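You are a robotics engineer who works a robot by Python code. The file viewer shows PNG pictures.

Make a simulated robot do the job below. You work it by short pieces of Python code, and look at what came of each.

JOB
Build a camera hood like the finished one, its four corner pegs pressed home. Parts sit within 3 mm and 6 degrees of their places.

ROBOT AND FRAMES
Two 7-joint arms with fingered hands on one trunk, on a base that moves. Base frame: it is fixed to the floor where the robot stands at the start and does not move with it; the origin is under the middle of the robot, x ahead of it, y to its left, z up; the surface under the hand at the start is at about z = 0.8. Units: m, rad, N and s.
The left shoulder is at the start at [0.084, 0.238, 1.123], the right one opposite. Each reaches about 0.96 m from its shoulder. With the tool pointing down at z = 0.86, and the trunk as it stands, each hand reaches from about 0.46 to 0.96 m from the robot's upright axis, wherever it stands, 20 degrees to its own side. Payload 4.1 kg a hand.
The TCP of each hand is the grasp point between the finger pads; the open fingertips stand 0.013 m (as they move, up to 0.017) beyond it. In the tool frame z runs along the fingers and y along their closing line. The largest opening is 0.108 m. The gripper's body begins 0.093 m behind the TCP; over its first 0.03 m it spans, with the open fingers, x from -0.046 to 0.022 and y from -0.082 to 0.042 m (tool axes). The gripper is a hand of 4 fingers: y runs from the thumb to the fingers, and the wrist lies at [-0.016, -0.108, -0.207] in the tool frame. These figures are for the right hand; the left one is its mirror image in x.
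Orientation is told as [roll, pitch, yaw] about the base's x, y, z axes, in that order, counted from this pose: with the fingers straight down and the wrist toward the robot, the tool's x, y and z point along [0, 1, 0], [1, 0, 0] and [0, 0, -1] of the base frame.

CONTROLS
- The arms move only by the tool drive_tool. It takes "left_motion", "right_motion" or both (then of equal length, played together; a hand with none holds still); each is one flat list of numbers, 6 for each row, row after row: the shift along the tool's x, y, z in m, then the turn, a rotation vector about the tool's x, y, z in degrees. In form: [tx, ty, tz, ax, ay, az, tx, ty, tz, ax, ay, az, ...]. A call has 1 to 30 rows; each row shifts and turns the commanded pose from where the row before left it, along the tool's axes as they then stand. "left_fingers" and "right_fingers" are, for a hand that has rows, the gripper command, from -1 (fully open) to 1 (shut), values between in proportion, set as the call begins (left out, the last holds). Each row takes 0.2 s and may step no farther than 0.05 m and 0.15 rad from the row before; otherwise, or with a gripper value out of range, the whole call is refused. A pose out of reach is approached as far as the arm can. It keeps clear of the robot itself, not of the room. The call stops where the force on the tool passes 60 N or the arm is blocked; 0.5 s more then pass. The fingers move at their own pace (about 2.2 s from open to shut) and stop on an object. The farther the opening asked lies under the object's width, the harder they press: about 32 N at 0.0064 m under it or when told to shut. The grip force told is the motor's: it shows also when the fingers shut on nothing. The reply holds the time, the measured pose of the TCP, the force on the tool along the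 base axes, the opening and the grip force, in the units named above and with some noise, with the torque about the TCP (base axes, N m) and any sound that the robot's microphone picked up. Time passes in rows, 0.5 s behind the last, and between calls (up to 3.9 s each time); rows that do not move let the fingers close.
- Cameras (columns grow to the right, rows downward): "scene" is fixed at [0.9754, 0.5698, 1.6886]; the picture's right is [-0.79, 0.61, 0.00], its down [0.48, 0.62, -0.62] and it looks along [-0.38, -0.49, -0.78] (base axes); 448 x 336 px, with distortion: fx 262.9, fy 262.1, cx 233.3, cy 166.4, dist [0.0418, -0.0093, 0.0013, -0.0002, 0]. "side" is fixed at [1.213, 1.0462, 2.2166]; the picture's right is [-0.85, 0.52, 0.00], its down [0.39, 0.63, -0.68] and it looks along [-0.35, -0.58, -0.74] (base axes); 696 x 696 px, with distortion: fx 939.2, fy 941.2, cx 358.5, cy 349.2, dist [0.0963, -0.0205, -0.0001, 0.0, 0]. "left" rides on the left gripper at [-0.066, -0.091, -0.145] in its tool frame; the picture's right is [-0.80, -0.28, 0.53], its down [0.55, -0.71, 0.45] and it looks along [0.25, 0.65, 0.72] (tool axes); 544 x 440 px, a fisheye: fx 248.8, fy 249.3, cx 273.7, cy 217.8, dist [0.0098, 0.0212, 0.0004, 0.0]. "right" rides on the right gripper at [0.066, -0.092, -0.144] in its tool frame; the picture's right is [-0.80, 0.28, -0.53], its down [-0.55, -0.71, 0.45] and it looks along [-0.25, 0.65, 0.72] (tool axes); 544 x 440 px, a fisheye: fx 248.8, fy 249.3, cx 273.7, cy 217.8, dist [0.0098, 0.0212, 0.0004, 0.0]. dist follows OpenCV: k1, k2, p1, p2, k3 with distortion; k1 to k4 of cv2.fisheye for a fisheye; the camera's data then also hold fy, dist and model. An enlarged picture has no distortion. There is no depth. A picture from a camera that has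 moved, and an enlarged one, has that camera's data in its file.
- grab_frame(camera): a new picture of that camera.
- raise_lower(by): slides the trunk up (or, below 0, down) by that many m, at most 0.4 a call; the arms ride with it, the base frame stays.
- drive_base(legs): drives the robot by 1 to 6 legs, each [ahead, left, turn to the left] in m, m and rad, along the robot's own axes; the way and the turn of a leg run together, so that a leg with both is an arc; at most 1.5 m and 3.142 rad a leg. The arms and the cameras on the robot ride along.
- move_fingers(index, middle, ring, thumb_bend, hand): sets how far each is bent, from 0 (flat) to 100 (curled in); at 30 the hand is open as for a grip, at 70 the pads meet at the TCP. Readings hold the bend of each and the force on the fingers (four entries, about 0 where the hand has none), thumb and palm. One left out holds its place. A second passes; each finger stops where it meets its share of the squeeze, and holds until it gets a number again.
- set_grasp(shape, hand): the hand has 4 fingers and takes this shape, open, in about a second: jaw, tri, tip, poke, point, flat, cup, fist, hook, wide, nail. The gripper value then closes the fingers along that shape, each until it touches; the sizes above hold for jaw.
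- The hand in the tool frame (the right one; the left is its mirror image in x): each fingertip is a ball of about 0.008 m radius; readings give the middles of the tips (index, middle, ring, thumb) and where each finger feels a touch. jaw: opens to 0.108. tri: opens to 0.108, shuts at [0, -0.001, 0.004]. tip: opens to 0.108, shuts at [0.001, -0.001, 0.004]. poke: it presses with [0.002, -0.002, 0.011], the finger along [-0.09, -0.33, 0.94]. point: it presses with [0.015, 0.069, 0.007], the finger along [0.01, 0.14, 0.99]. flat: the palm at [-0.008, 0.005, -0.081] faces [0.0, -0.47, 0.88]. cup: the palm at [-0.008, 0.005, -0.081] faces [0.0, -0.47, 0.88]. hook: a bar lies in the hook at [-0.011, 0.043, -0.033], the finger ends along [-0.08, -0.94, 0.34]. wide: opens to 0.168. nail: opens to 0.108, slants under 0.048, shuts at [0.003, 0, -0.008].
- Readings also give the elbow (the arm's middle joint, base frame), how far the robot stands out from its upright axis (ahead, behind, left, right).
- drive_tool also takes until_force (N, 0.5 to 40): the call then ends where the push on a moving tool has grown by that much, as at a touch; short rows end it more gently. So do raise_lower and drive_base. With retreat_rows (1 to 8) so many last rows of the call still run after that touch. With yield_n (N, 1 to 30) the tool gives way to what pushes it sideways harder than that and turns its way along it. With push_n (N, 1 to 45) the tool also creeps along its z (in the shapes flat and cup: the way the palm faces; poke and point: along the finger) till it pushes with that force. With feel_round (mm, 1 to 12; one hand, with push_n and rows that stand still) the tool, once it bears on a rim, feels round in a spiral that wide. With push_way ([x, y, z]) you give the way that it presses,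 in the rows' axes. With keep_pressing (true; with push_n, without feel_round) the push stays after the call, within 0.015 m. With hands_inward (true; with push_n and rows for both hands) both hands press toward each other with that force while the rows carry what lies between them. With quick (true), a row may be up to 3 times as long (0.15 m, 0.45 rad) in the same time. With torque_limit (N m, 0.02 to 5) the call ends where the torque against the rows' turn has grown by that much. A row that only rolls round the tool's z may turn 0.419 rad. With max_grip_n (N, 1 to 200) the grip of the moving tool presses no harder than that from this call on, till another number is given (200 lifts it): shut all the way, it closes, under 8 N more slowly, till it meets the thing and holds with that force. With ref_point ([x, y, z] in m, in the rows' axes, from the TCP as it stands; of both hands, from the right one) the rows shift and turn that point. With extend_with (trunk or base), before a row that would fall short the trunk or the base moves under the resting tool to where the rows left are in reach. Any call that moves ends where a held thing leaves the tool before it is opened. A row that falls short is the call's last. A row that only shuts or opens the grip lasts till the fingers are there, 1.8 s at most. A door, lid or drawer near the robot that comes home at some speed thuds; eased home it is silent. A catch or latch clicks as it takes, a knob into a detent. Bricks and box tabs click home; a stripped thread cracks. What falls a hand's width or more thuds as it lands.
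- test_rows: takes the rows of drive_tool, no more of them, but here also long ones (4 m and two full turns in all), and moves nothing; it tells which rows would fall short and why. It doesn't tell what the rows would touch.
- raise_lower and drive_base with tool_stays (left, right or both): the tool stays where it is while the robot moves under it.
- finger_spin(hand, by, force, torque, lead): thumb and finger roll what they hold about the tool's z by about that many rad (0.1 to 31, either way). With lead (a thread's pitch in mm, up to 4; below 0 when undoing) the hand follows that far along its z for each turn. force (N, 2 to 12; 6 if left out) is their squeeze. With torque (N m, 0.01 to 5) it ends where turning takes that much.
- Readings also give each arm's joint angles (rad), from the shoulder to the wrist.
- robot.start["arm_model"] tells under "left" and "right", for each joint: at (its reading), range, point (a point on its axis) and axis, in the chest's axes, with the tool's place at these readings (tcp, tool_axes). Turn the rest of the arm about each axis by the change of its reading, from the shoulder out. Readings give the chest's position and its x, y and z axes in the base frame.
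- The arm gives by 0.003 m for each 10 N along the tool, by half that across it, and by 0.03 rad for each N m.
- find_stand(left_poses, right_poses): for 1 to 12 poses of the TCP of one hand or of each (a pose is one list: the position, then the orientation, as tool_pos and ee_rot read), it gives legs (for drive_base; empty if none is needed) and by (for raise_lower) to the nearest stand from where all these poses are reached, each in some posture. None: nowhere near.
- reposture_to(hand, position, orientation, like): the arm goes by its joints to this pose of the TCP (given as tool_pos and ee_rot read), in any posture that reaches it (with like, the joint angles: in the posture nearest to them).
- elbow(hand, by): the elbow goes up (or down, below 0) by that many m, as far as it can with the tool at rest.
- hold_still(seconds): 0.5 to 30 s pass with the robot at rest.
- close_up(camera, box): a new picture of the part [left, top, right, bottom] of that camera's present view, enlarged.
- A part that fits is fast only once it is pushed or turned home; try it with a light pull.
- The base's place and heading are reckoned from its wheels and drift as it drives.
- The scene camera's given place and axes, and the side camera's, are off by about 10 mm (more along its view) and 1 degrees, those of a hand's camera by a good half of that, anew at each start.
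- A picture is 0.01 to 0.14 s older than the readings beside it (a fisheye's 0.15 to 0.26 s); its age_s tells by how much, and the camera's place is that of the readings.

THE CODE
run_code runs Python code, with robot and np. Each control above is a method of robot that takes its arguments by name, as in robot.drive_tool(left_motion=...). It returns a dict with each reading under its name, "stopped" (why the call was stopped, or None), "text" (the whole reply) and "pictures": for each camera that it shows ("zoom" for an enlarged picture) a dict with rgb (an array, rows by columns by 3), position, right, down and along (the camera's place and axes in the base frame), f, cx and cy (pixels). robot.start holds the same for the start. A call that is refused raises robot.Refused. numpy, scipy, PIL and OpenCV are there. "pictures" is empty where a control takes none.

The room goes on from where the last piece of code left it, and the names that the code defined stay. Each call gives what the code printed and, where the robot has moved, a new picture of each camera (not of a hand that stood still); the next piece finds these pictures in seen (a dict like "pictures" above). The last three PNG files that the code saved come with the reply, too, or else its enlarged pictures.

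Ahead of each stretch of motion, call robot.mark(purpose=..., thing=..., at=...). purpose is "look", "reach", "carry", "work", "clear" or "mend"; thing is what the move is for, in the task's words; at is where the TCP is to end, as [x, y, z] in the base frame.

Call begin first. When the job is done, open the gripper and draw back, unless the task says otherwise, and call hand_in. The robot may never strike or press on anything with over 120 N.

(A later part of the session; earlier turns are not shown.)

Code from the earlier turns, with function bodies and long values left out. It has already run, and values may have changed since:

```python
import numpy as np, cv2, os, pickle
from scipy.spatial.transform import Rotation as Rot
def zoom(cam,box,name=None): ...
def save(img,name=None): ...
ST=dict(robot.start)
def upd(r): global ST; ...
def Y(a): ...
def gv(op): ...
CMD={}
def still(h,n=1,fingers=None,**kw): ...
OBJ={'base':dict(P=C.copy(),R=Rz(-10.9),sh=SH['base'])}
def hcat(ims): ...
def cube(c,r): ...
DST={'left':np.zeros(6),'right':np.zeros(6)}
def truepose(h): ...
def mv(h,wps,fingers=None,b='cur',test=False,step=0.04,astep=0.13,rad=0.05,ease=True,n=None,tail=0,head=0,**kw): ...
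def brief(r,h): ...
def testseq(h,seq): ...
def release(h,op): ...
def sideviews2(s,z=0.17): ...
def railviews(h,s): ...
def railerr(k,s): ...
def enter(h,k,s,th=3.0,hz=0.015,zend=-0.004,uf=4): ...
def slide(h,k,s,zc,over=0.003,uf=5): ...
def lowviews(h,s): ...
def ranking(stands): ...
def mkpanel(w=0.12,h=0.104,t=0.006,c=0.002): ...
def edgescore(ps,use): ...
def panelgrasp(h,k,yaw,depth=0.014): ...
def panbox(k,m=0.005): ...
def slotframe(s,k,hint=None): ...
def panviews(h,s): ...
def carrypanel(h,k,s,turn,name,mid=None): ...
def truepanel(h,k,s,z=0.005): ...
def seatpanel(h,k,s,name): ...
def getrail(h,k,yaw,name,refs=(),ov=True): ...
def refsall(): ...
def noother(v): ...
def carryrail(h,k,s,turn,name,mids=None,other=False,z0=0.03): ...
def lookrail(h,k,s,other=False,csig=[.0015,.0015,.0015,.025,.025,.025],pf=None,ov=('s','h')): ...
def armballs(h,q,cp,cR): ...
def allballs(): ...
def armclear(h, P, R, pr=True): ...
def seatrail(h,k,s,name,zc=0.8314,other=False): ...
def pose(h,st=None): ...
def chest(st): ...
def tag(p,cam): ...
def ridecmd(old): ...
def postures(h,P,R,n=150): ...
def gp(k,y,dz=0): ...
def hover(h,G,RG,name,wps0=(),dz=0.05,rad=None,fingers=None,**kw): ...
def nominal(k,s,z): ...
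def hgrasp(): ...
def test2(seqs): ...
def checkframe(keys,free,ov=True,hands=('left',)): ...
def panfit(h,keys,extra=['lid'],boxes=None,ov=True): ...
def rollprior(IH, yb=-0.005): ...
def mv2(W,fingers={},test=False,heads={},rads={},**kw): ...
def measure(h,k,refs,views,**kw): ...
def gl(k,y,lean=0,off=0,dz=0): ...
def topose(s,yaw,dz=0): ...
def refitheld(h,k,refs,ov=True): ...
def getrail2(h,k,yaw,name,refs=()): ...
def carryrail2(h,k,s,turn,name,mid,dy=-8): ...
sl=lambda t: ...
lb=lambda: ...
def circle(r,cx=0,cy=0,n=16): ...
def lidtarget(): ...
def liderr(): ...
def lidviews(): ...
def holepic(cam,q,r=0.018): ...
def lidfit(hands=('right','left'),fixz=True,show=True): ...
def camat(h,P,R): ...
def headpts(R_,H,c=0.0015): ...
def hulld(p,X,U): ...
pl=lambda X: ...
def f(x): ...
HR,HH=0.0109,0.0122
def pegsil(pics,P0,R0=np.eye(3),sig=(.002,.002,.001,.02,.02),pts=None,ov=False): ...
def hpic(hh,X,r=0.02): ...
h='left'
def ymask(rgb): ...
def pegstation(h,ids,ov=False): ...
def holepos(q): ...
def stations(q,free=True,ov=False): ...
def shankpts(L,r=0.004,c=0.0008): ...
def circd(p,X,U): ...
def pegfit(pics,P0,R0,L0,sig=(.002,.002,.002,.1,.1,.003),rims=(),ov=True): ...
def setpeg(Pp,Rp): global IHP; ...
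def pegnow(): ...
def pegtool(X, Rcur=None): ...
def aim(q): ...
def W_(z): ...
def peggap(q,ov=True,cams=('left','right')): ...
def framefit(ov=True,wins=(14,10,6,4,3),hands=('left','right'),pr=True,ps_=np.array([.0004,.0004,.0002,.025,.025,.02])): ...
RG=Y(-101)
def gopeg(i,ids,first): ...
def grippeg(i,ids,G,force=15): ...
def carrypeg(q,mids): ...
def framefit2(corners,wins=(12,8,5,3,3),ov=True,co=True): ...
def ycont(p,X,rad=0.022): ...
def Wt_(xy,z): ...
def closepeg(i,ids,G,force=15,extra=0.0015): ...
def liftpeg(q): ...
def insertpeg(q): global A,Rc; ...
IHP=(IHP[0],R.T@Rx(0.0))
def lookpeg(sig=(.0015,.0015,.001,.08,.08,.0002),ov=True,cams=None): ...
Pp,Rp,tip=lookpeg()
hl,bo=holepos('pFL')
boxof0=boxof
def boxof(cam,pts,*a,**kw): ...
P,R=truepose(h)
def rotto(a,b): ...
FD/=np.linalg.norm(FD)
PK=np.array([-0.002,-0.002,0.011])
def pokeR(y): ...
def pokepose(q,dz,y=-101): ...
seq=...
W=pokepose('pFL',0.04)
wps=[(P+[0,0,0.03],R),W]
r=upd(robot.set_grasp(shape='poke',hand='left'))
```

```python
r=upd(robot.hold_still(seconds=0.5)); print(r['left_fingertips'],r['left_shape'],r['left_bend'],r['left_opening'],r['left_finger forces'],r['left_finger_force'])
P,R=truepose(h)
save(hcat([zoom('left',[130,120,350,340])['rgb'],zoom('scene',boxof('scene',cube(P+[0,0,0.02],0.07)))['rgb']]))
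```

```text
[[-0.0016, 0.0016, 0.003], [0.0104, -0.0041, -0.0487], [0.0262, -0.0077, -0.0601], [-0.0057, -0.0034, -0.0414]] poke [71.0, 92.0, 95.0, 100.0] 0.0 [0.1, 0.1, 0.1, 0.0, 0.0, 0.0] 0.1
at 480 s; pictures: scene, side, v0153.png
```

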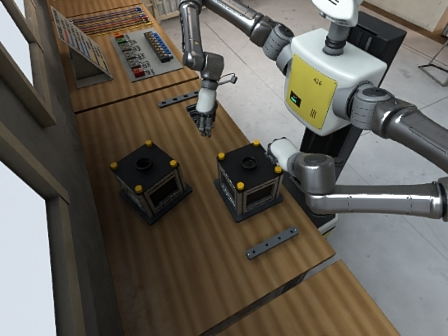

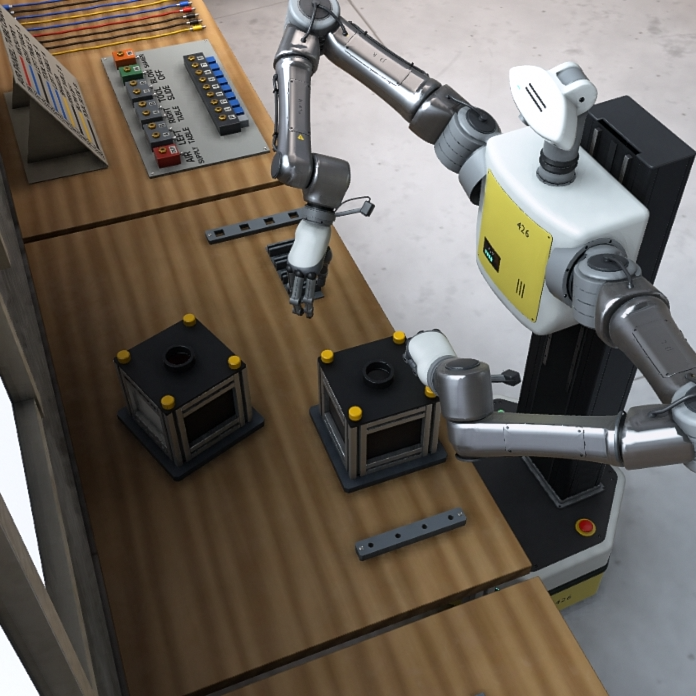

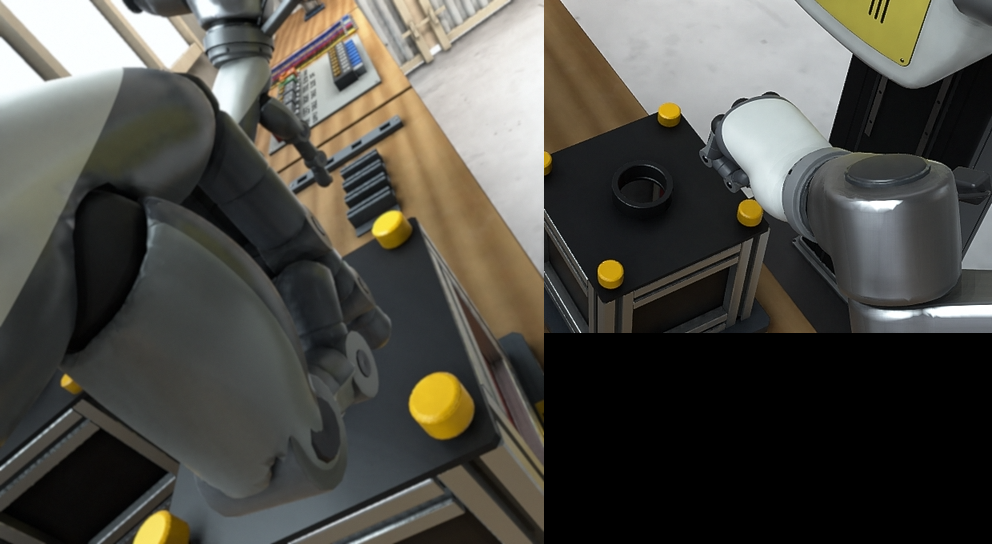

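```python
PK=np.array([-0.0016,0.0016,0.003])+0.008*FD
def tipw(): P,R=truepose('left'); return P+R@PK
def presspeg(q,force=30,rows=7,first=()):
    h='left'; W=pokepose(q,0.010); We=pokepose(q,-0.002)
    robot.mark(purpose='work',thing='corner peg',at=list(map(float,pokepose(q,0)[0])))
    if np.linalg.norm(truepose(h)[0]-W[0])>0.003: mv(h,list(first)+[W],step=0.03,rad=0.015)
    stations(q,free=False); X=holepos(q)[0]; print('  tip',np.round((tipw()-np.r_[X[:2],0.9707+HH])*1000,1))
    r=mv(h,[pokepose(q,0.007),We],step=0.003,rad=0.001,ease=False,until_force=3); z0=r['left_tool_pos'][2]
    r=upd(robot.drive_tool(left_motion=[0.]*6*rows,push_n=force)); brief(r,h)
    print('  sank %.1f'%((z0-r['left_tool_pos'][2])*1000),r['left_fingertips'][0],[l for l in r['text'].split('\n') if not l.startswith(('left','right','t:','trunk','robot x','stands','chest'))])
    Fz=r['left_wrist_force'][2]; CMD[h]=(pose(h)[0]-[0,0,Fz*0.0003],CMD[h][1])
    return r
stations('pFL',free=False)
r=presspeg('pFL')
P,R=truepose(h); X=holepos('pFL')[0]+[0,0,0.008]
save(hcat([hpic('left',X,0.018)['rgb'],hpic('right',X+[0,0,0.01],0.04)['rgb']]))
```

```text
left [-1.7 -0.2  0.2] [-0.14 -0.   -0.28]   right [ 1.  -0.8 -0.3] [-0.07  0.15  0.35]  lid err [ 0.09 -0.28  1.27] [-0.06 -0.13  0.03]
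t=481.7 pos=[0.545, 0.2279, 1.003] rot=[ -5.5  -19.25 -99.81] F=[-0.2, -0.6, -0.1] T=[0.0, 0.01, 0.02] open=0.0 grip=0.0
   left [-1.8 -1.2 -0.1] [-0.19  0.03 -0.29]   right [ 1.1 -0.6 -0.4] [-0.06  0.14  0.4 ]  lid err [ 0.09 -0.28  1.27] [-0.06 -0.13  0.03]
  tip [-0.2 -0.3  9.8]
t=483.0 pos=[0.5444, 0.2283, 0.9982] rot=[ -5.33 -18.96 -99.81] F=[-0.9, -0.3, -0.1] T=[0.03, 0.01, 0.03] open=0.0 grip=0.1 stopped in row 4 (left hand): the force on the tool changed by as much as was asked; the commanded pose now lies on the row's line, as far along as th
t=484.5 pos=[0.5446, 0.2285, 0.9891] rot=[ -5.39 -19.31 -99.87] F=[0.0, -0.5, 28.7] T=[-0.18, 0.1, 0.0] open=0.0 grip=0.1 left_mean force: [0.73, 1.02, 17.7] left_touch: [[-0.0016, 0.0038, 0.0108], -, -, -] heard: snap
  sank 9.1 [-0.003, 0.0001, 0.0028] ['heard: snap']
at 485 s; pictures: scene, left, side, v0154.png
```

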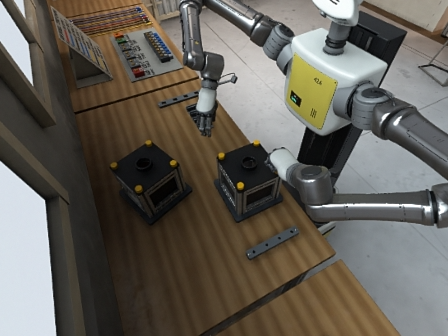

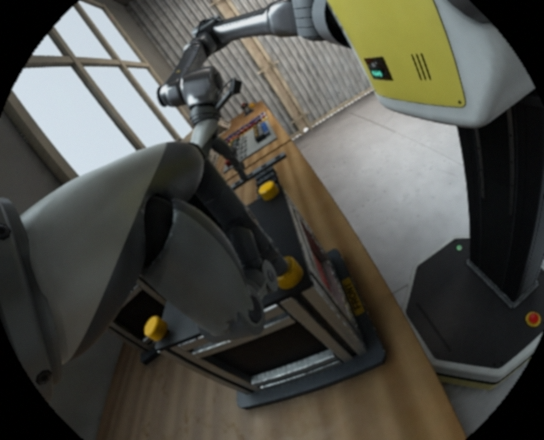

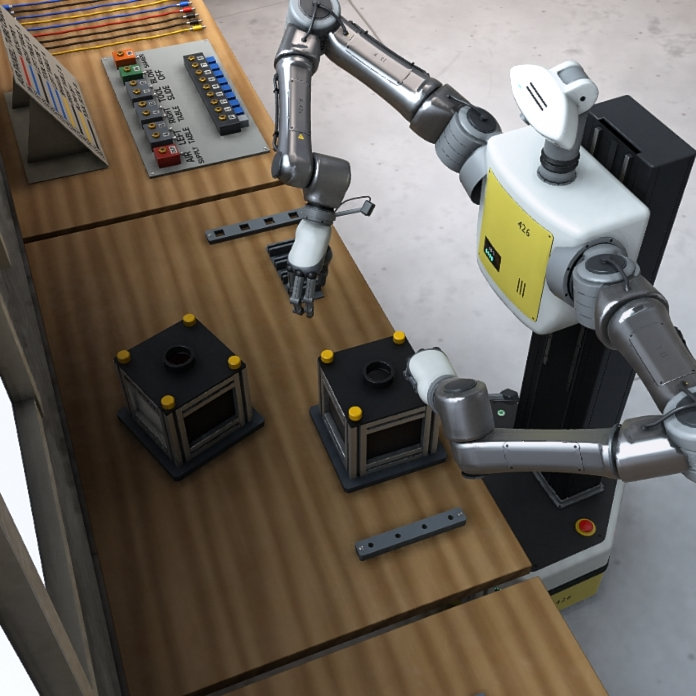

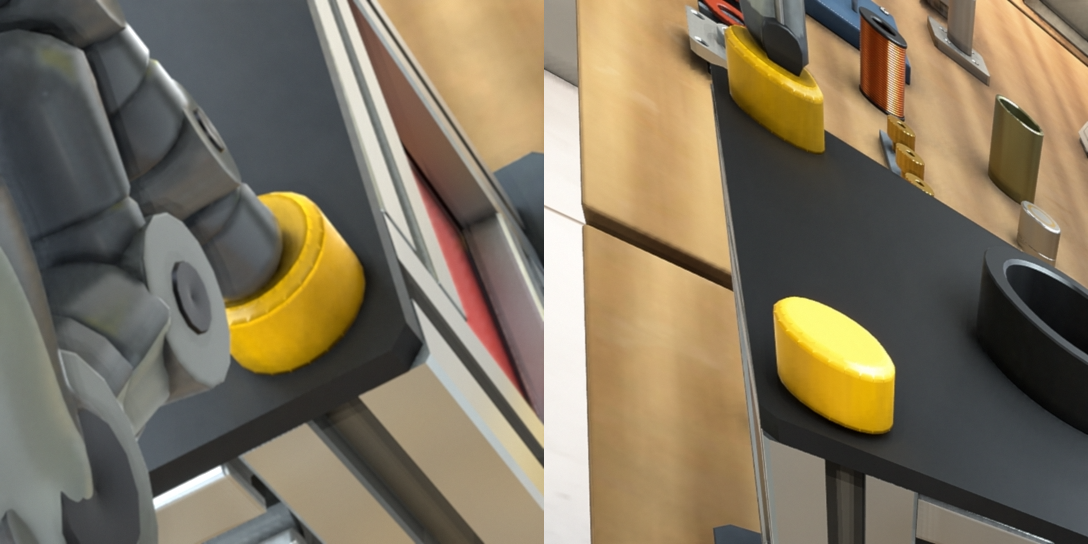

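```python
def nextpoke(q,force=30):
    h='left'; P,R=truepose(h); b=(P-pose(h)[0],R@CMD[h][1].T); W=pokepose(q,0.011)
    wps=[(P+[0,0,0.032],R),(W[0]+[0,0,0.018],W[1]),W]; rad=[0.015,0.012]
    assert mv(h,wps,b=b,rad=rad,step=0.03,test=True)
    robot.mark(purpose='reach',thing='corner peg',at=list(map(float,W[0])))
    r=mv(h,wps,b=b,rad=rad,step=0.03); assert not r['stopped']
    robot.mark(purpose='work',thing='corner peg',at=list(map(float,pokepose(q,0)[0])))
    stations(q,free=False); X=holepos(q)[0]; e=tipw()-np.r_[X[:2],0.9707+HH]; print('  tip',np.round(e*1000,1)); assert np.abs(e[:2]).max()<0.006
    r=mv(h,[pokepose(q,0.007),pokepose(q,-0.003)],step=0.003,rad=0.001,ease=False,until_force=3); z0=r['left_tool_pos'][2]
    r=upd(robot.drive_tool(left_motion=[0.]*6*7,push_n=force)); brief(r,h)
    print('  sank %.1f'%((z0-r['left_tool_pos'][2])*1000))
    Fz=r['left_wrist_force'][2]; CMD[h]=(pose(h)[0]-[0,0,Fz*0.0003],CMD[h][1])
    X=holepos(q)[0]+[0,0,0.008]; save(hcat([hpic('left',X,0.018)['rgb'],hpic('right',X,0.025)['rgb']]))
    return r
r=nextpoke('pBL')
```

```text
8 rows: every row is in reach
t=486.5 pos=[0.6846, 0.2028, 1.0022] rot=[ -5.9  -18.62 -99.64] F=[-0.1, -0.2, 0.6] T=[-0.01, -0.02, 0.04] open=0.0 grip=0.1
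   left [-1.7 -2.3  2. ] [-0.18  0.19 -0.14]   right [-0.5 -0.7 -0.8] [-0.14  0.01 -0.05]  lid err [ 0.09 -0.28  1.27] [-0.06 -0.13  0.03]
  tip [ 1.9 -0.2 11.1]
t=487.8 pos=[0.6814, 0.2012, 0.998] rot=[ -5.44 -18.96 -99.81] F=[0.2, 0.0, -0.1] T=[-0.02, 0.01, -0.01] open=0.0 grip=0.1 stopped in row 4 (left hand): the force on the tool changed by as much as was asked; the commanded pose now lies on the row's line, as far along as th
t=489.7 pos=[0.6811, 0.2018, 0.991] rot=[ -5.1  -19.37 -99.92] F=[-0.1, 3.0, 31.5] T=[-0.18, 0.16, -0.03] open=0.0 grip=0.0 left_mean force: [0.0, 1.13, 20.98] left_touch: [[-0.0034, 0.0046, 0.0114], -, -, -] heard: snap
  sank 7.0
at 490 s; pictures: scene, left, side, v0155.png
```

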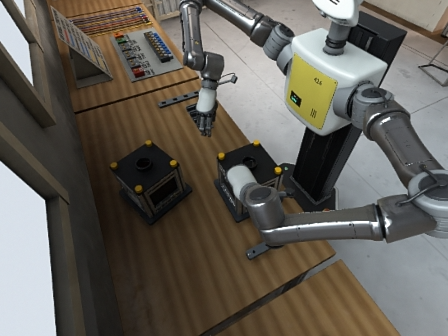

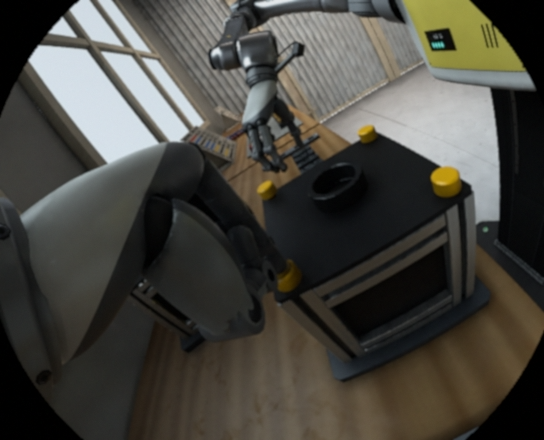

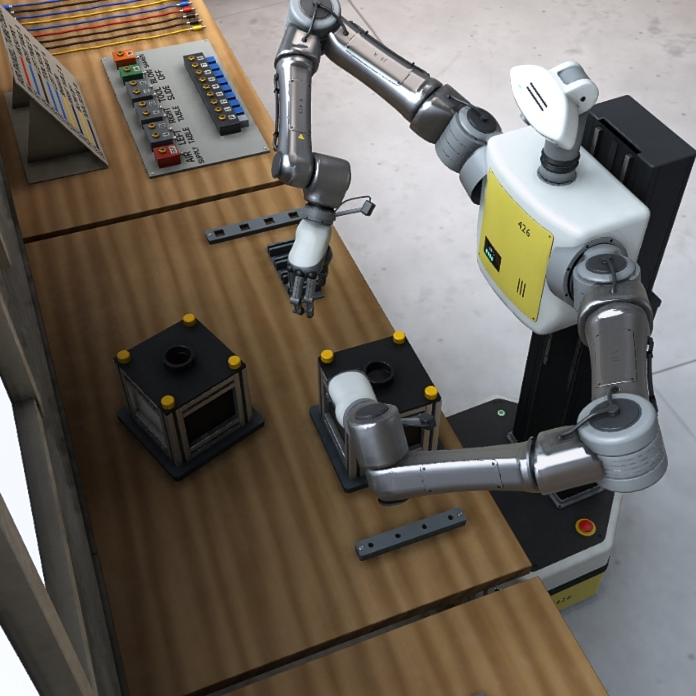

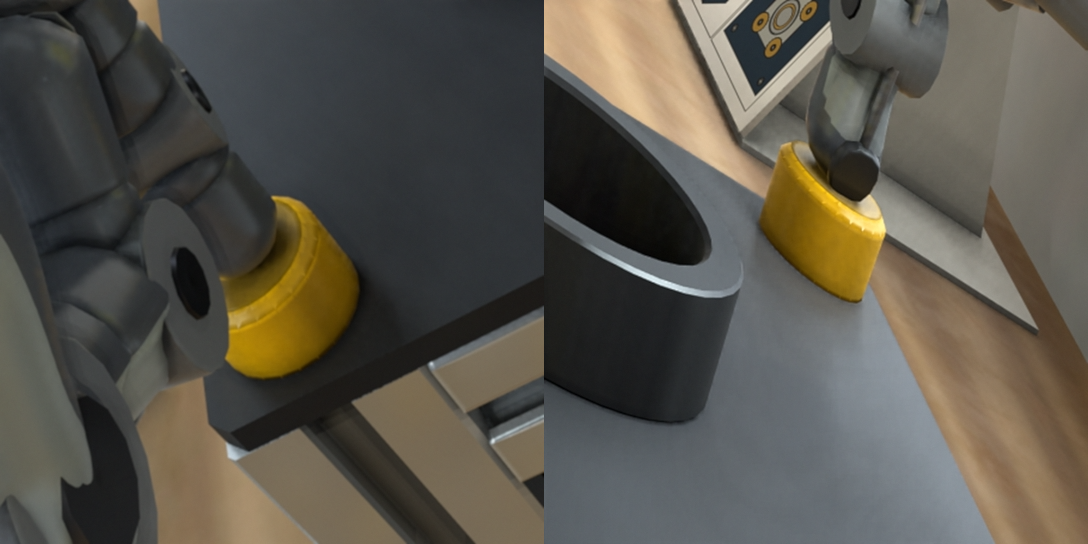

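```python
r=nextpoke('pBR')
```

```text
8 rows: every row is in reach
t=491.7 pos=[0.6569, 0.0663, 0.9998] rot=[ -5.5  -18.62 -99.64] F=[-0.1, -0.2, -0.1] T=[0.0, -0.03, 0.02] open=0.0 grip=0.0
   left [-1.3 -2.3  2.2] [ 0.02 -0.02 -0.01]   right [-1.  -0.8 -1. ] [-0.09 -0.09 -0.02]  lid err [ 0.09 -0.28  1.27] [-0.06 -0.13  0.03]
  tip [1.  0.8 9. ]
t=492.9 pos=[0.6564, 0.0655, 0.9975] rot=[  -5.61  -18.74 -100.27] F=[-0.9, 0.3, 0.0] T=[-0.05, 0.02, 0.0] open=0.0 grip=0.1 stopped in row 3 (left hand): the force on the tool changed by as much as was asked; the commanded pose now lies on the row's line, as far along as th
t=494.5 pos=[0.6559, 0.0644, 0.9903] rot=[  -5.33  -19.48 -100.1 ] F=[0.3, 1.8, 30.3] T=[-0.2, 0.14, 0.01] open=0.0 grip=0.1 left_mean force: [0.51, 1.01, 19.1] left_touch: [[-0.0018, 0.0039, 0.0117], -, -, -] heard: snap
  sank 7.2
at 495 s; pictures: scene, left, side, v0156.png
```

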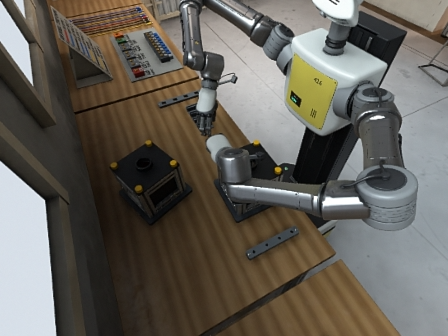

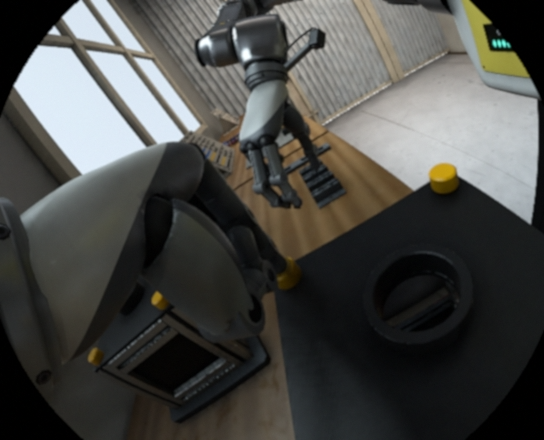

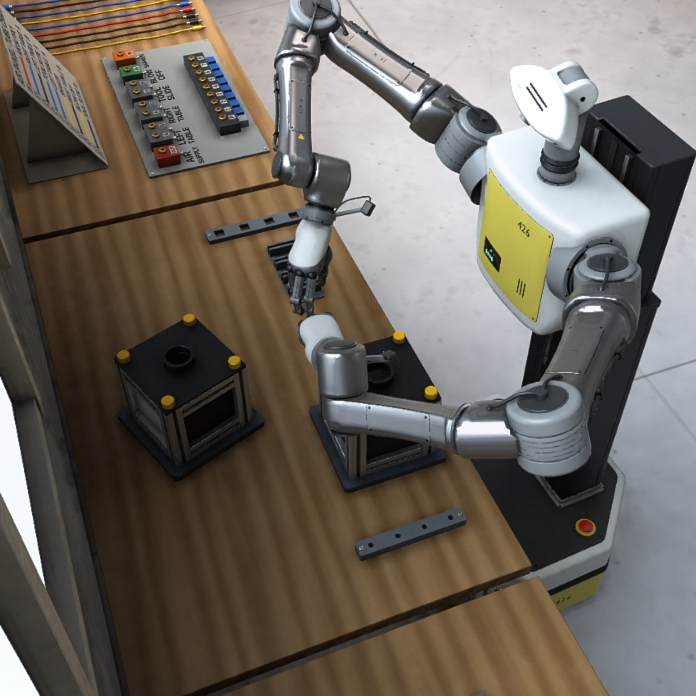

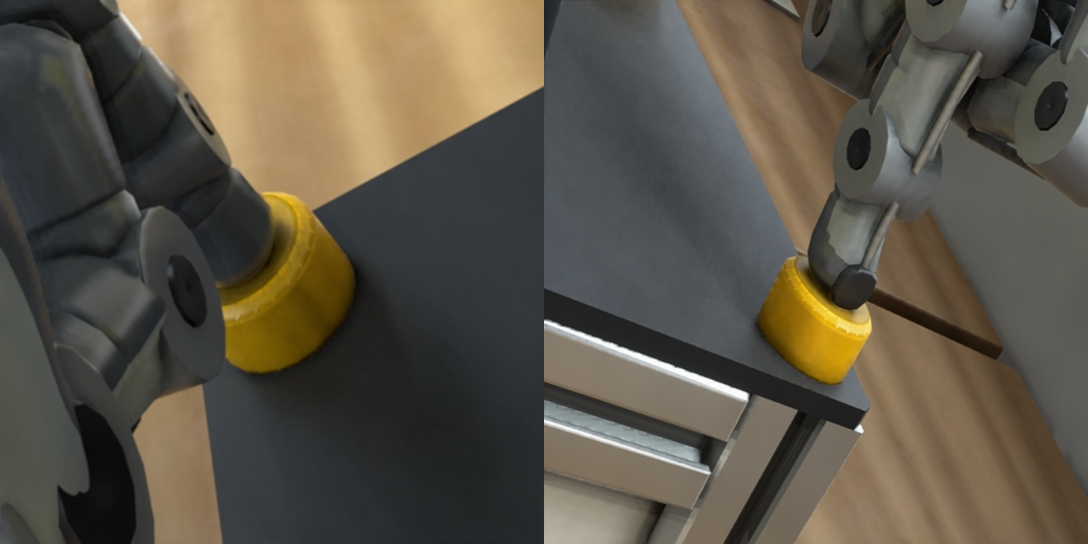

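```python
r=nextpoke('pFR')
```

```text
8 rows: every row is in reach
t=496.5 pos=[0.5192, 0.0934, 0.999] rot=[  -5.39  -18.91 -100.21] F=[0.9, -0.5, -0.2] T=[0.0, 0.0, 0.02] open=0.0 grip=0.1
   left [-2.3 -1.3  2.1] [ 0.03  0.17 -0.01]   right [ 0.3 -1.   0.7] [-0.12  0.07  0.25]  lid err [ 0.09 -0.28  1.27] [-0.06 -0.13  0.03]
  tip [-0.2  2.6  8. ]
t=498.0 pos=[0.5192, 0.09, 0.9934] rot=[  -5.39  -18.91 -100.21] F=[-0.5, -0.2, 1.3] T=[0.02, -0.02, -0.01] open=0.0 grip=0.1 left_touch: [[-0.0019, -0.0037, 0.009], -, -, -] stopped in row 5 (left hand): the force on the tool changed by as much as was asked; the commanded pose now lies on the row's line, as far along as th
t=499.8 pos=[0.5182, 0.0919, 0.989] rot=[  -5.44  -19.25 -100.15] F=[-0.7, 2.6, 26.7] T=[-0.15, 0.1, 0.02] open=0.0 grip=0.0 left_mean force: [-0.41, 2.25, 23.05] left_touch: [[-0.0012, 0.0045, 0.0094], -, -, -]
  sank 4.4
at 500 s; pictures: scene, left, side, v0157.png
```

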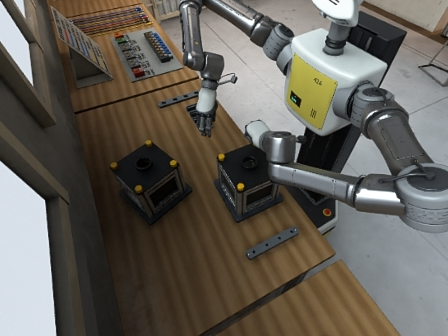

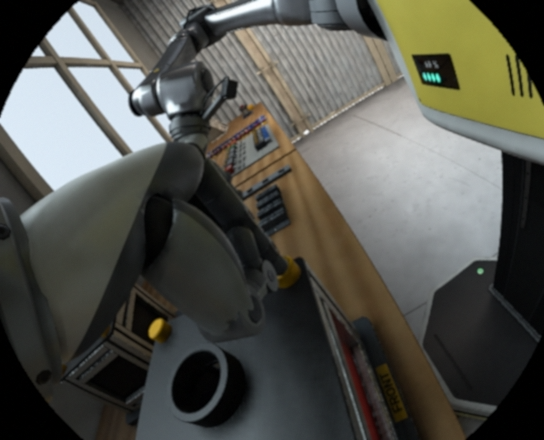

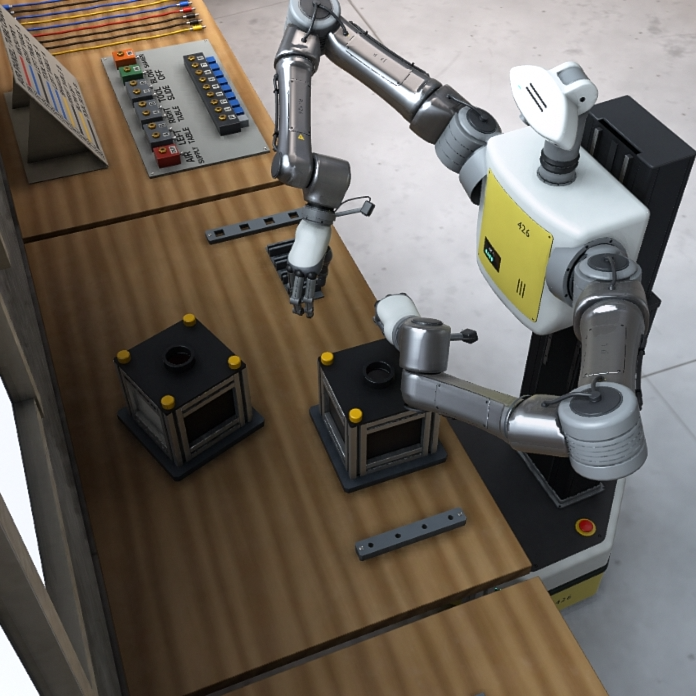

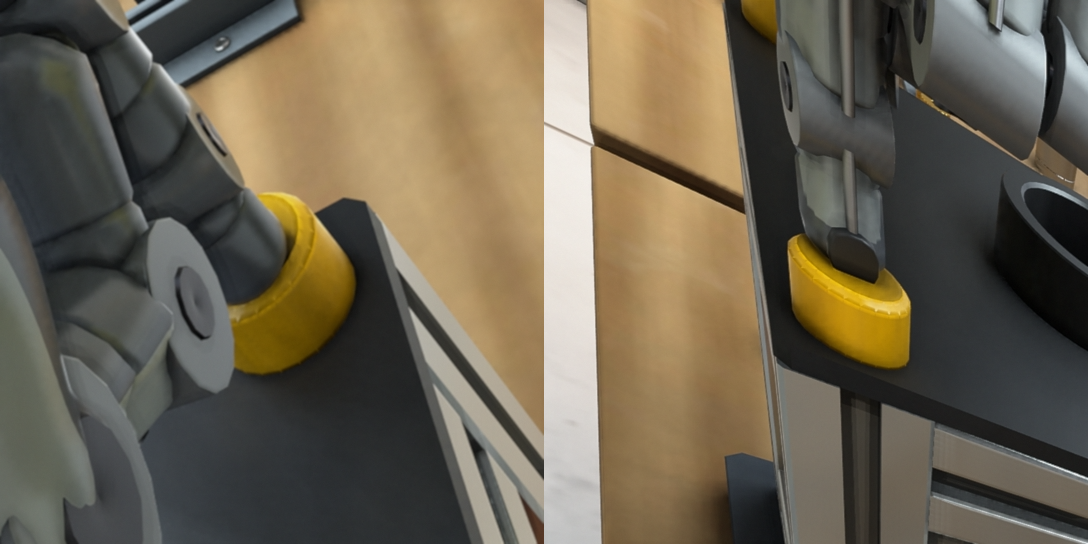

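```python
z0=ST['left_tool_pos'][2]
r=upd(robot.drive_tool(left_motion=[0.]*6*7,push_n=40)); brief(r,h); print('sank %.1f'%((z0-r['left_tool_pos'][2])*1000),r['left_fingertips'][0])
Fz=r['left_wrist_force'][2]; CMD[h]=(pose(h)[0]-[0,0,Fz*0.0003],CMD[h][1])
X=holepos('pFR')[0]+[0,0,0.006]; save(hcat([hpic('left',X,0.015)['rgb'],hpic('right',X,0.016)['rgb']]))
```

```text
t=501.7 pos=[0.5186, 0.0937, 0.9891] rot=[  -5.16  -19.82 -100.27] F=[0.0, 6.9, 38.3] T=[-0.36, 0.15, 0.01] open=0.0 grip=0.1 left_mean force: [-0.5, 5.78, 38.2] left_touch: [[-0.0009, 0.0089, 0.0101], -, -, -]
sank -0.1 [-0.0023, 0.0049, 0.0045]
at 502 s; pictures: scene, side, v0158.png
```

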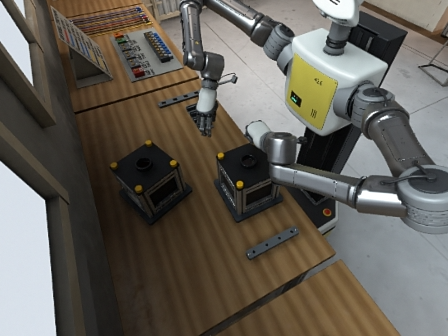

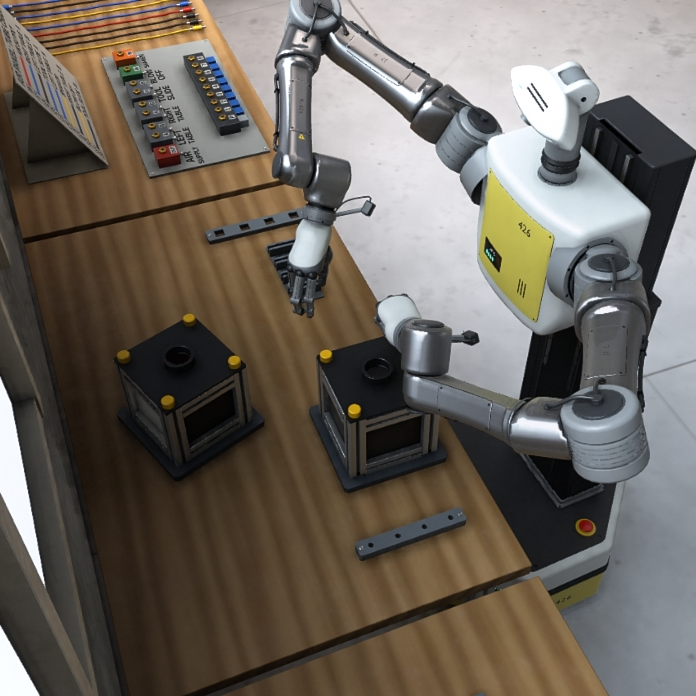

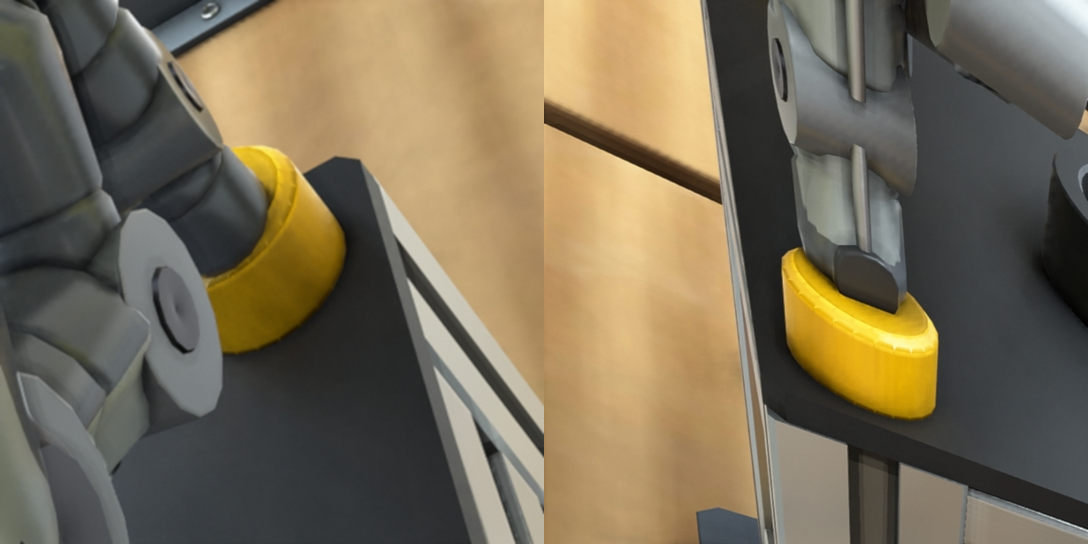

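```python
P,R=truepose(h); b=(P-pose(h)[0],R@CMD[h][1].T)
UP=(np.r_[holepos('pFR')[0][:2],0.9707+0.062],RG)
wps=[(P+[0,0,0.018],R),UP]; assert mv(h,wps,b=b,rad=0.008,step=0.015,test=True)
robot.mark(purpose='clear',thing='corner peg',at=list(map(float,UP[0])))
r=mv(h,wps,b=b,rad=0.008,step=0.015)
DST['left']=np.array([-.002,-.0013,0,0,0,0]); DST['right']=np.array([-.0005,-.0008,-.0006,-.001,0,0])
ps=framefit2({'left':['pFR'],'right':['pBR','pFR']},co=True,ov=False)
for q_ in ['pFL','pBL','pBR']: peggap(q_,ov=False,cams=('right','side') if q_!='pFL' else ('left','side'))
peggap('pFR',cams=('left','right'))
```

```text
7 rows: every row is in reach
t=503.9 pos=[0.5182, 0.0871, 1.0279] rot=[  -0.06    1.03 -100.96] F=[0.7, 0.8, -0.1] T=[-0.03, -0.03, 0.0] open=0.0 grip=0.1
   left [-2.4 -2.6 -1.6] [-0.06  0.11  0.03]
   right [-2.7 -1.3  0.2] [-0.13 -0.04 -0.  ]
   pFL top [-70.9  70.3 149.6] hole [-70.3  70.1 153.9]
   pFR top [-69.8 -70.1 149.3] hole [-70.  -69.9 154.1]
   pBL top [ 70.2  70.8 149.3] hole [ 69.7  70.5 154.3]
   pBR top [ 70.8 -68.6 149.2] hole [ 70.  -69.5 154.5]
   up_front [-68.6   0.6 133.6]   up_left [  0.8  70.3 133.6]   up_back [ 66.6   1.3 133.6]   up_right [  0.  -70.5 133.7]   lid [ -0.1   0.3 154.2][-0.09 -0.17  0.15]
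   pFL head underside from lid top [-0.06  0.02 -0.2 ] [-0.5  0.2  0. ]
   pBL head underside from lid top [0.33 0.52 0.28] [-0.2  0.1  0. ]
   pBR head underside from lid top [-0.01 -0.26  0.33] [-0.1  0.   0. ]
   pFR head underside from lid top [ 0.03 -0.47  0.28] [0.8 0.  0. ]
at 504 s; pictures: scene, left, side, v0159.png
```

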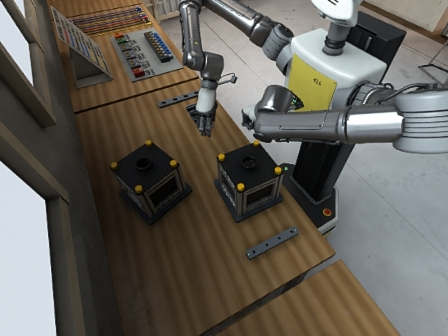

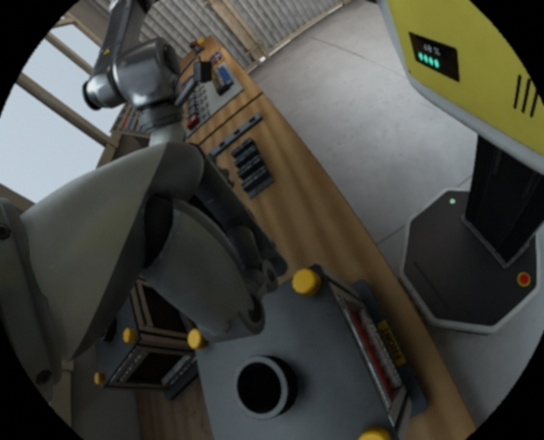

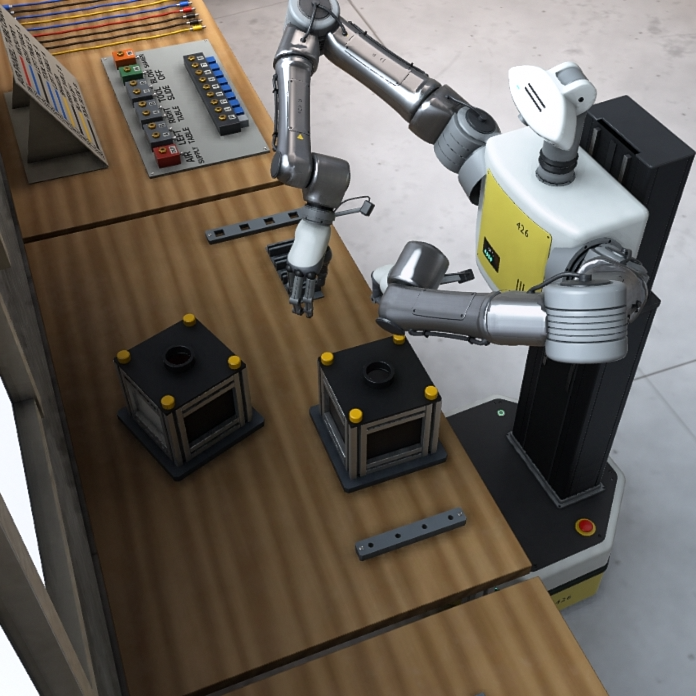

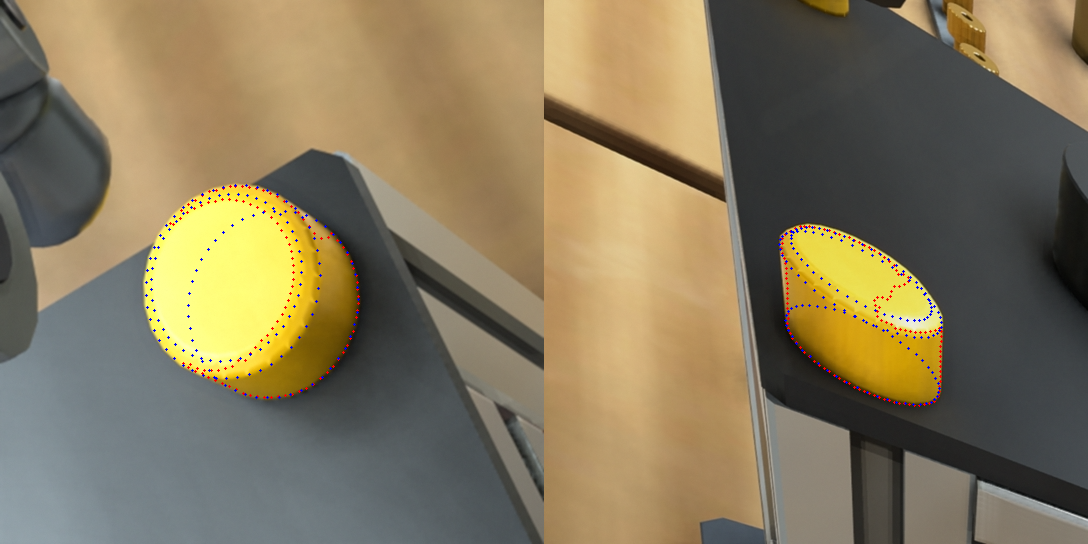

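```python
r=upd(robot.set_grasp(shape='tri',hand='left')); print(r['left_fingertips'],r['left_bend'])
PO=np.array([-0.0005,-0.0010,0])
def pegxy(q): hl,bo=holepos(q); return np.r_[(hl[:2]+bo[:2])/2,0.9707]
q='pFR'; G=pegxy(q)+[0,0,0.0125]-RG@PO
robot.mark(purpose='reach',thing='corner peg',at=list(map(float,G)))
r=mv(h,[(G+[0,0,0.022],RG)],n=7,fingers=gv(0.032),tail=2); print(ST['left_fingertips'],ST['left_bend'])
stations(q,free=False); Pp=peggap(q,cams=('left','right')); print('to go',np.round((G-truepose(h)[0])*1000,1))
```

```text
[[-0.0084, 0.0595, 0.0039], [0.0103, 0.0545, 0.0038], [0.0262, -0.0077, -0.0601], [0.0072, -0.0586, 0.0034]] [31.0, 35.0, 95.0, 30.0]
t=507.1 pos=[0.5174, 0.0892, 1.0063] rot=[   0.29   -0.23 -100.96] F=[1.3, -0.2, -0.4] T=[-0.01, -0.01, -0.01] open=0.0308 grip=0.0 left_mean force: [-0.18, -0.11, -0.01]
[[-0.0088, 0.0231, 0.0048], [0.0105, 0.0224, 0.004], [0.0262, -0.0068, -0.0598], [0.0022, -0.0239, 0.0034]] [58.0, 59.0, 95.0, 58.0]
   left [-2.  -2.7 -1.2] [-0.    0.08  0.08]   right [-1.3 -1.4  0.1] [-0.14  0.06  0.35]  lid err [-0.21 -0.32  1.14] [-0.09 -0.17 -0.25]
   pFR head underside from lid top [ 0.17 -0.45  0.2 ] [ 0.5 -0.3  0. ]
to go [ -0.5  -0.1 -21.9]
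at 507 s; pictures: scene, left, side, v0160.png
```

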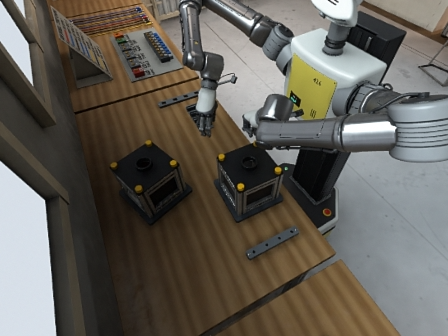

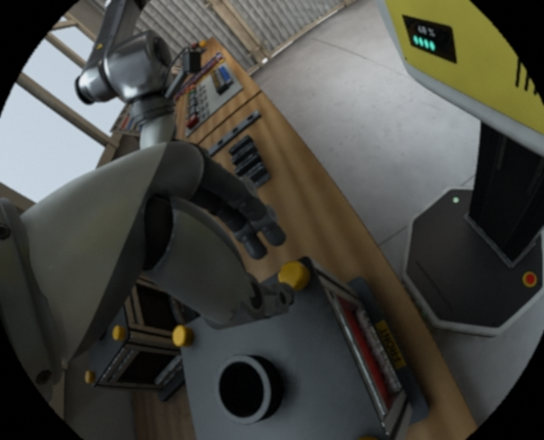

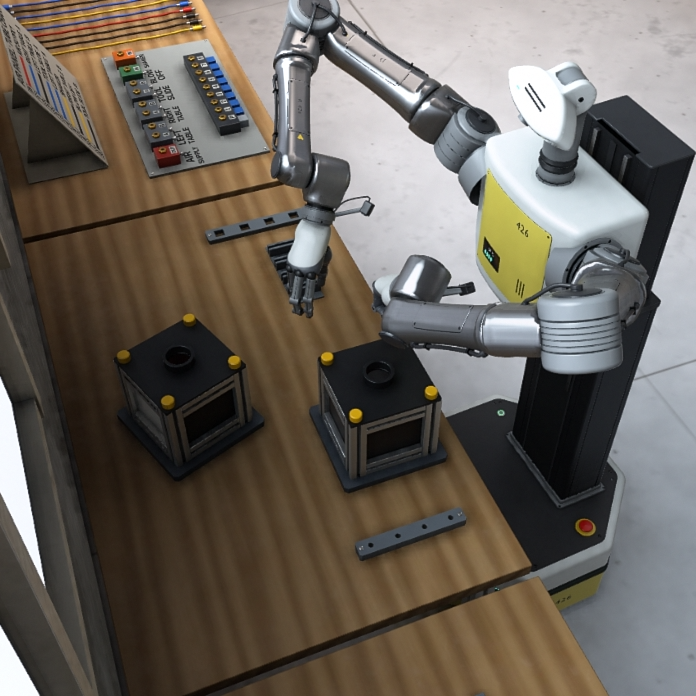

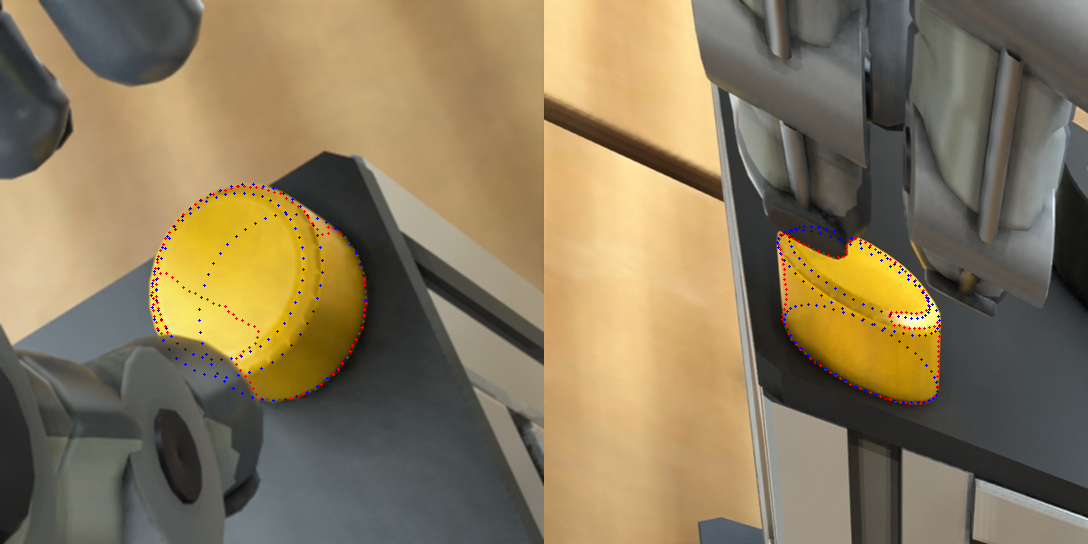

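```python
G=np.r_[Pp[:2],0.9707+0.0125]-RG@PO
r=mv(h,[(G+[0,0,0.006],RG),(G-[0,0,0.0025],RG)],step=0.004,rad=0.001,ease=False,until_force=2)
stations(q,free=False); Pp=peggap(q,cams=('left',),ov=False); P,R=truepose(h); e=R.T@(np.r_[Pp[:2],0.9707]-P); print('peg in tool',np.round(e*1000,1))
assert abs(e[0]-PO[0])<0.002 and abs(e[1]-PO[1])<0.003 and e[2]<0.0138
r=still(h,5,fingers=1,max_grip_n=10); print(ST['left_fingertips'],ST['left_finger forces'])
X=pegxy(q)+[0,0,0.006]; save(hcat([hpic('left',X,0.016)['rgb'],hpic('right',X,0.018)['rgb']]))
```

```text
t=509.3 pos=[0.5171, 0.0871, 0.9811] rot=[   0.06    0.57 -101.07] F=[-0.2, 0.1, 0.5] T=[0.02, -0.02, 0.02] open=0.0315 grip=0.0 left_touch: [-, -, -, [-0.0015, -0.028, 0.013]] stopped in row 7 (left hand): the force on the tool changed by as much as was asked; the commanded pose now lies on the row's line, as far along as th
   left [-2.  -0.9  0.5] [0.02 0.02 0.01]   right [-2.1 -1.2 -0.2] [-0.12 -0.1   0.04]  lid err [-0.21 -0.32  1.14] [-0.09 -0.17 -0.25]
   pFR head underside from lid top [-0.06 -0.15  0.98] [-0.1 -0.   0. ]
peg in tool [-0.8 -0.8 10.9]
t=511.4 pos=[0.5161, 0.0875, 0.9827] rot=[   0.      0.34 -100.96] F=[0.0, 0.4, 2.8] T=[-0.02, 0.03, -0.01] open=0.0129 grip=10.3 left_mean force: [0.68, 0.52, 2.65] left_touch: [[-0.0071, 0.0102, 0.0066], [0.0064, 0.0084, 0.0034], -, [-0.0002, -0.0117, 0.0038]]
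[[-0.0091, 0.0131, 0.0034], [0.0096, 0.0129, 0.0039], [0.0275, -0.0058, -0.0684], [-0.0002, -0.0184, 0.0022]] [8.4, 3.5, 0.1, 0.0, 10.3, 0.0]
at 511 s; pictures: scene, left, side, v0161.png
```

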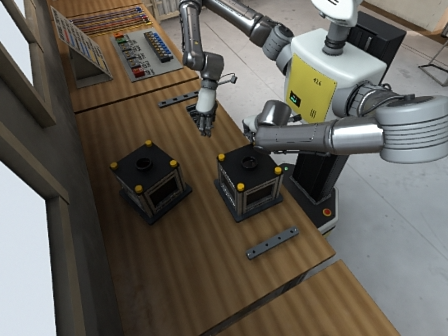

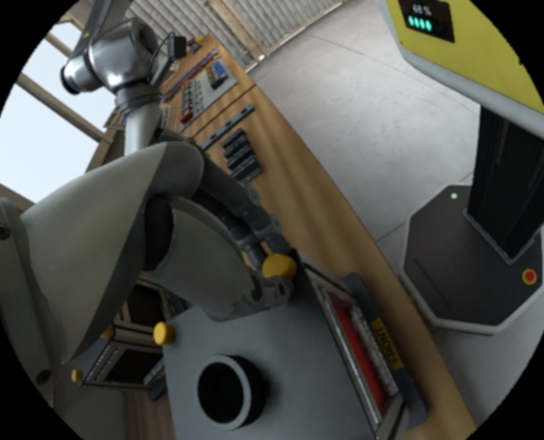

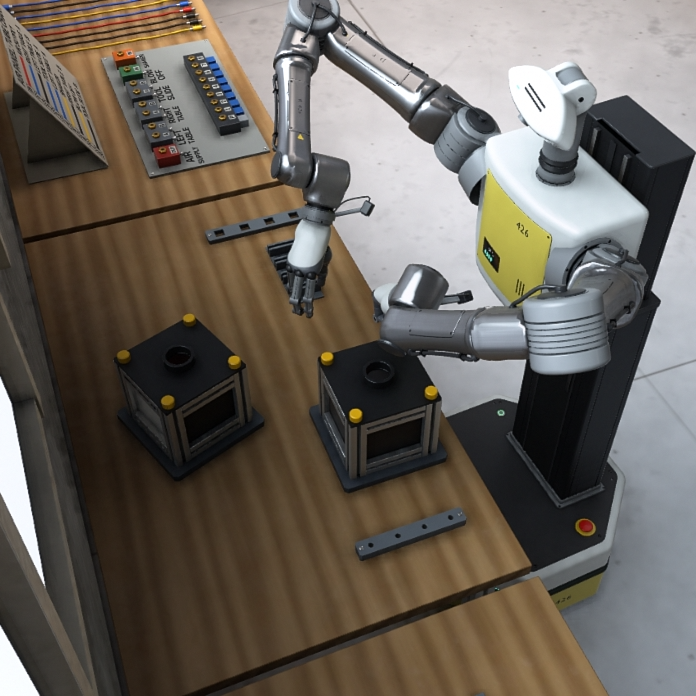

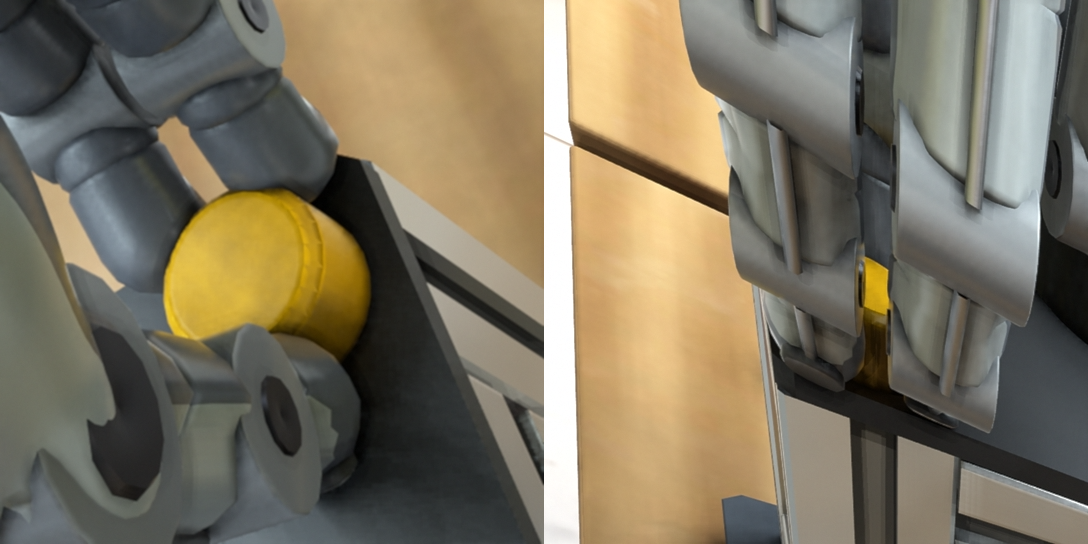

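```python
robot.mark(purpose='work',thing='corner peg',at=list(map(float,truepose(h)[0]+[0,0,0.001])))
c0=CMD[h][0].copy()
r=mv(h,[(c0+[0,0,0.0028],CMD[h][1])],b=None,n=2,ease=False,tail=3); print(ST['left_fingertips'],ST['left_finger forces'])
X=pegxy(q)+[0,0,0.006]; save(hcat([hpic('left',X,0.016)['rgb'],hpic('right',X,0.018)['rgb'],hpic('right',OBJ['pFR']['P']+[0,0,0.005],0.025)['rgb']]))
```

```text
t=512.9 pos=[0.5178, 0.0865, 0.9841] rot=[   0.      0.34 -100.96] F=[0.0, 0.1, -4.1] T=[-0.05, -0.03, -0.01] open=0.0125 grip=10.6 left_mean force: [-0.23, 0.06, -4.56] left_touch: [[-0.0074, 0.0085, 0.0054], [0.0057, 0.0089, 0.0042], -, [-0.0005, -0.011, 0.0032]]
[[-0.0101, 0.0129, 0.0046], [0.0096, 0.0129, 0.0039], [0.0268, -0.0051, -0.0708], [-0.0006, -0.017, 0.0034]] [5.0, 2.9, 0.0, 0.1, 8.5, 0.1]
at 513 s; pictures: scene, side, v0162.png
```

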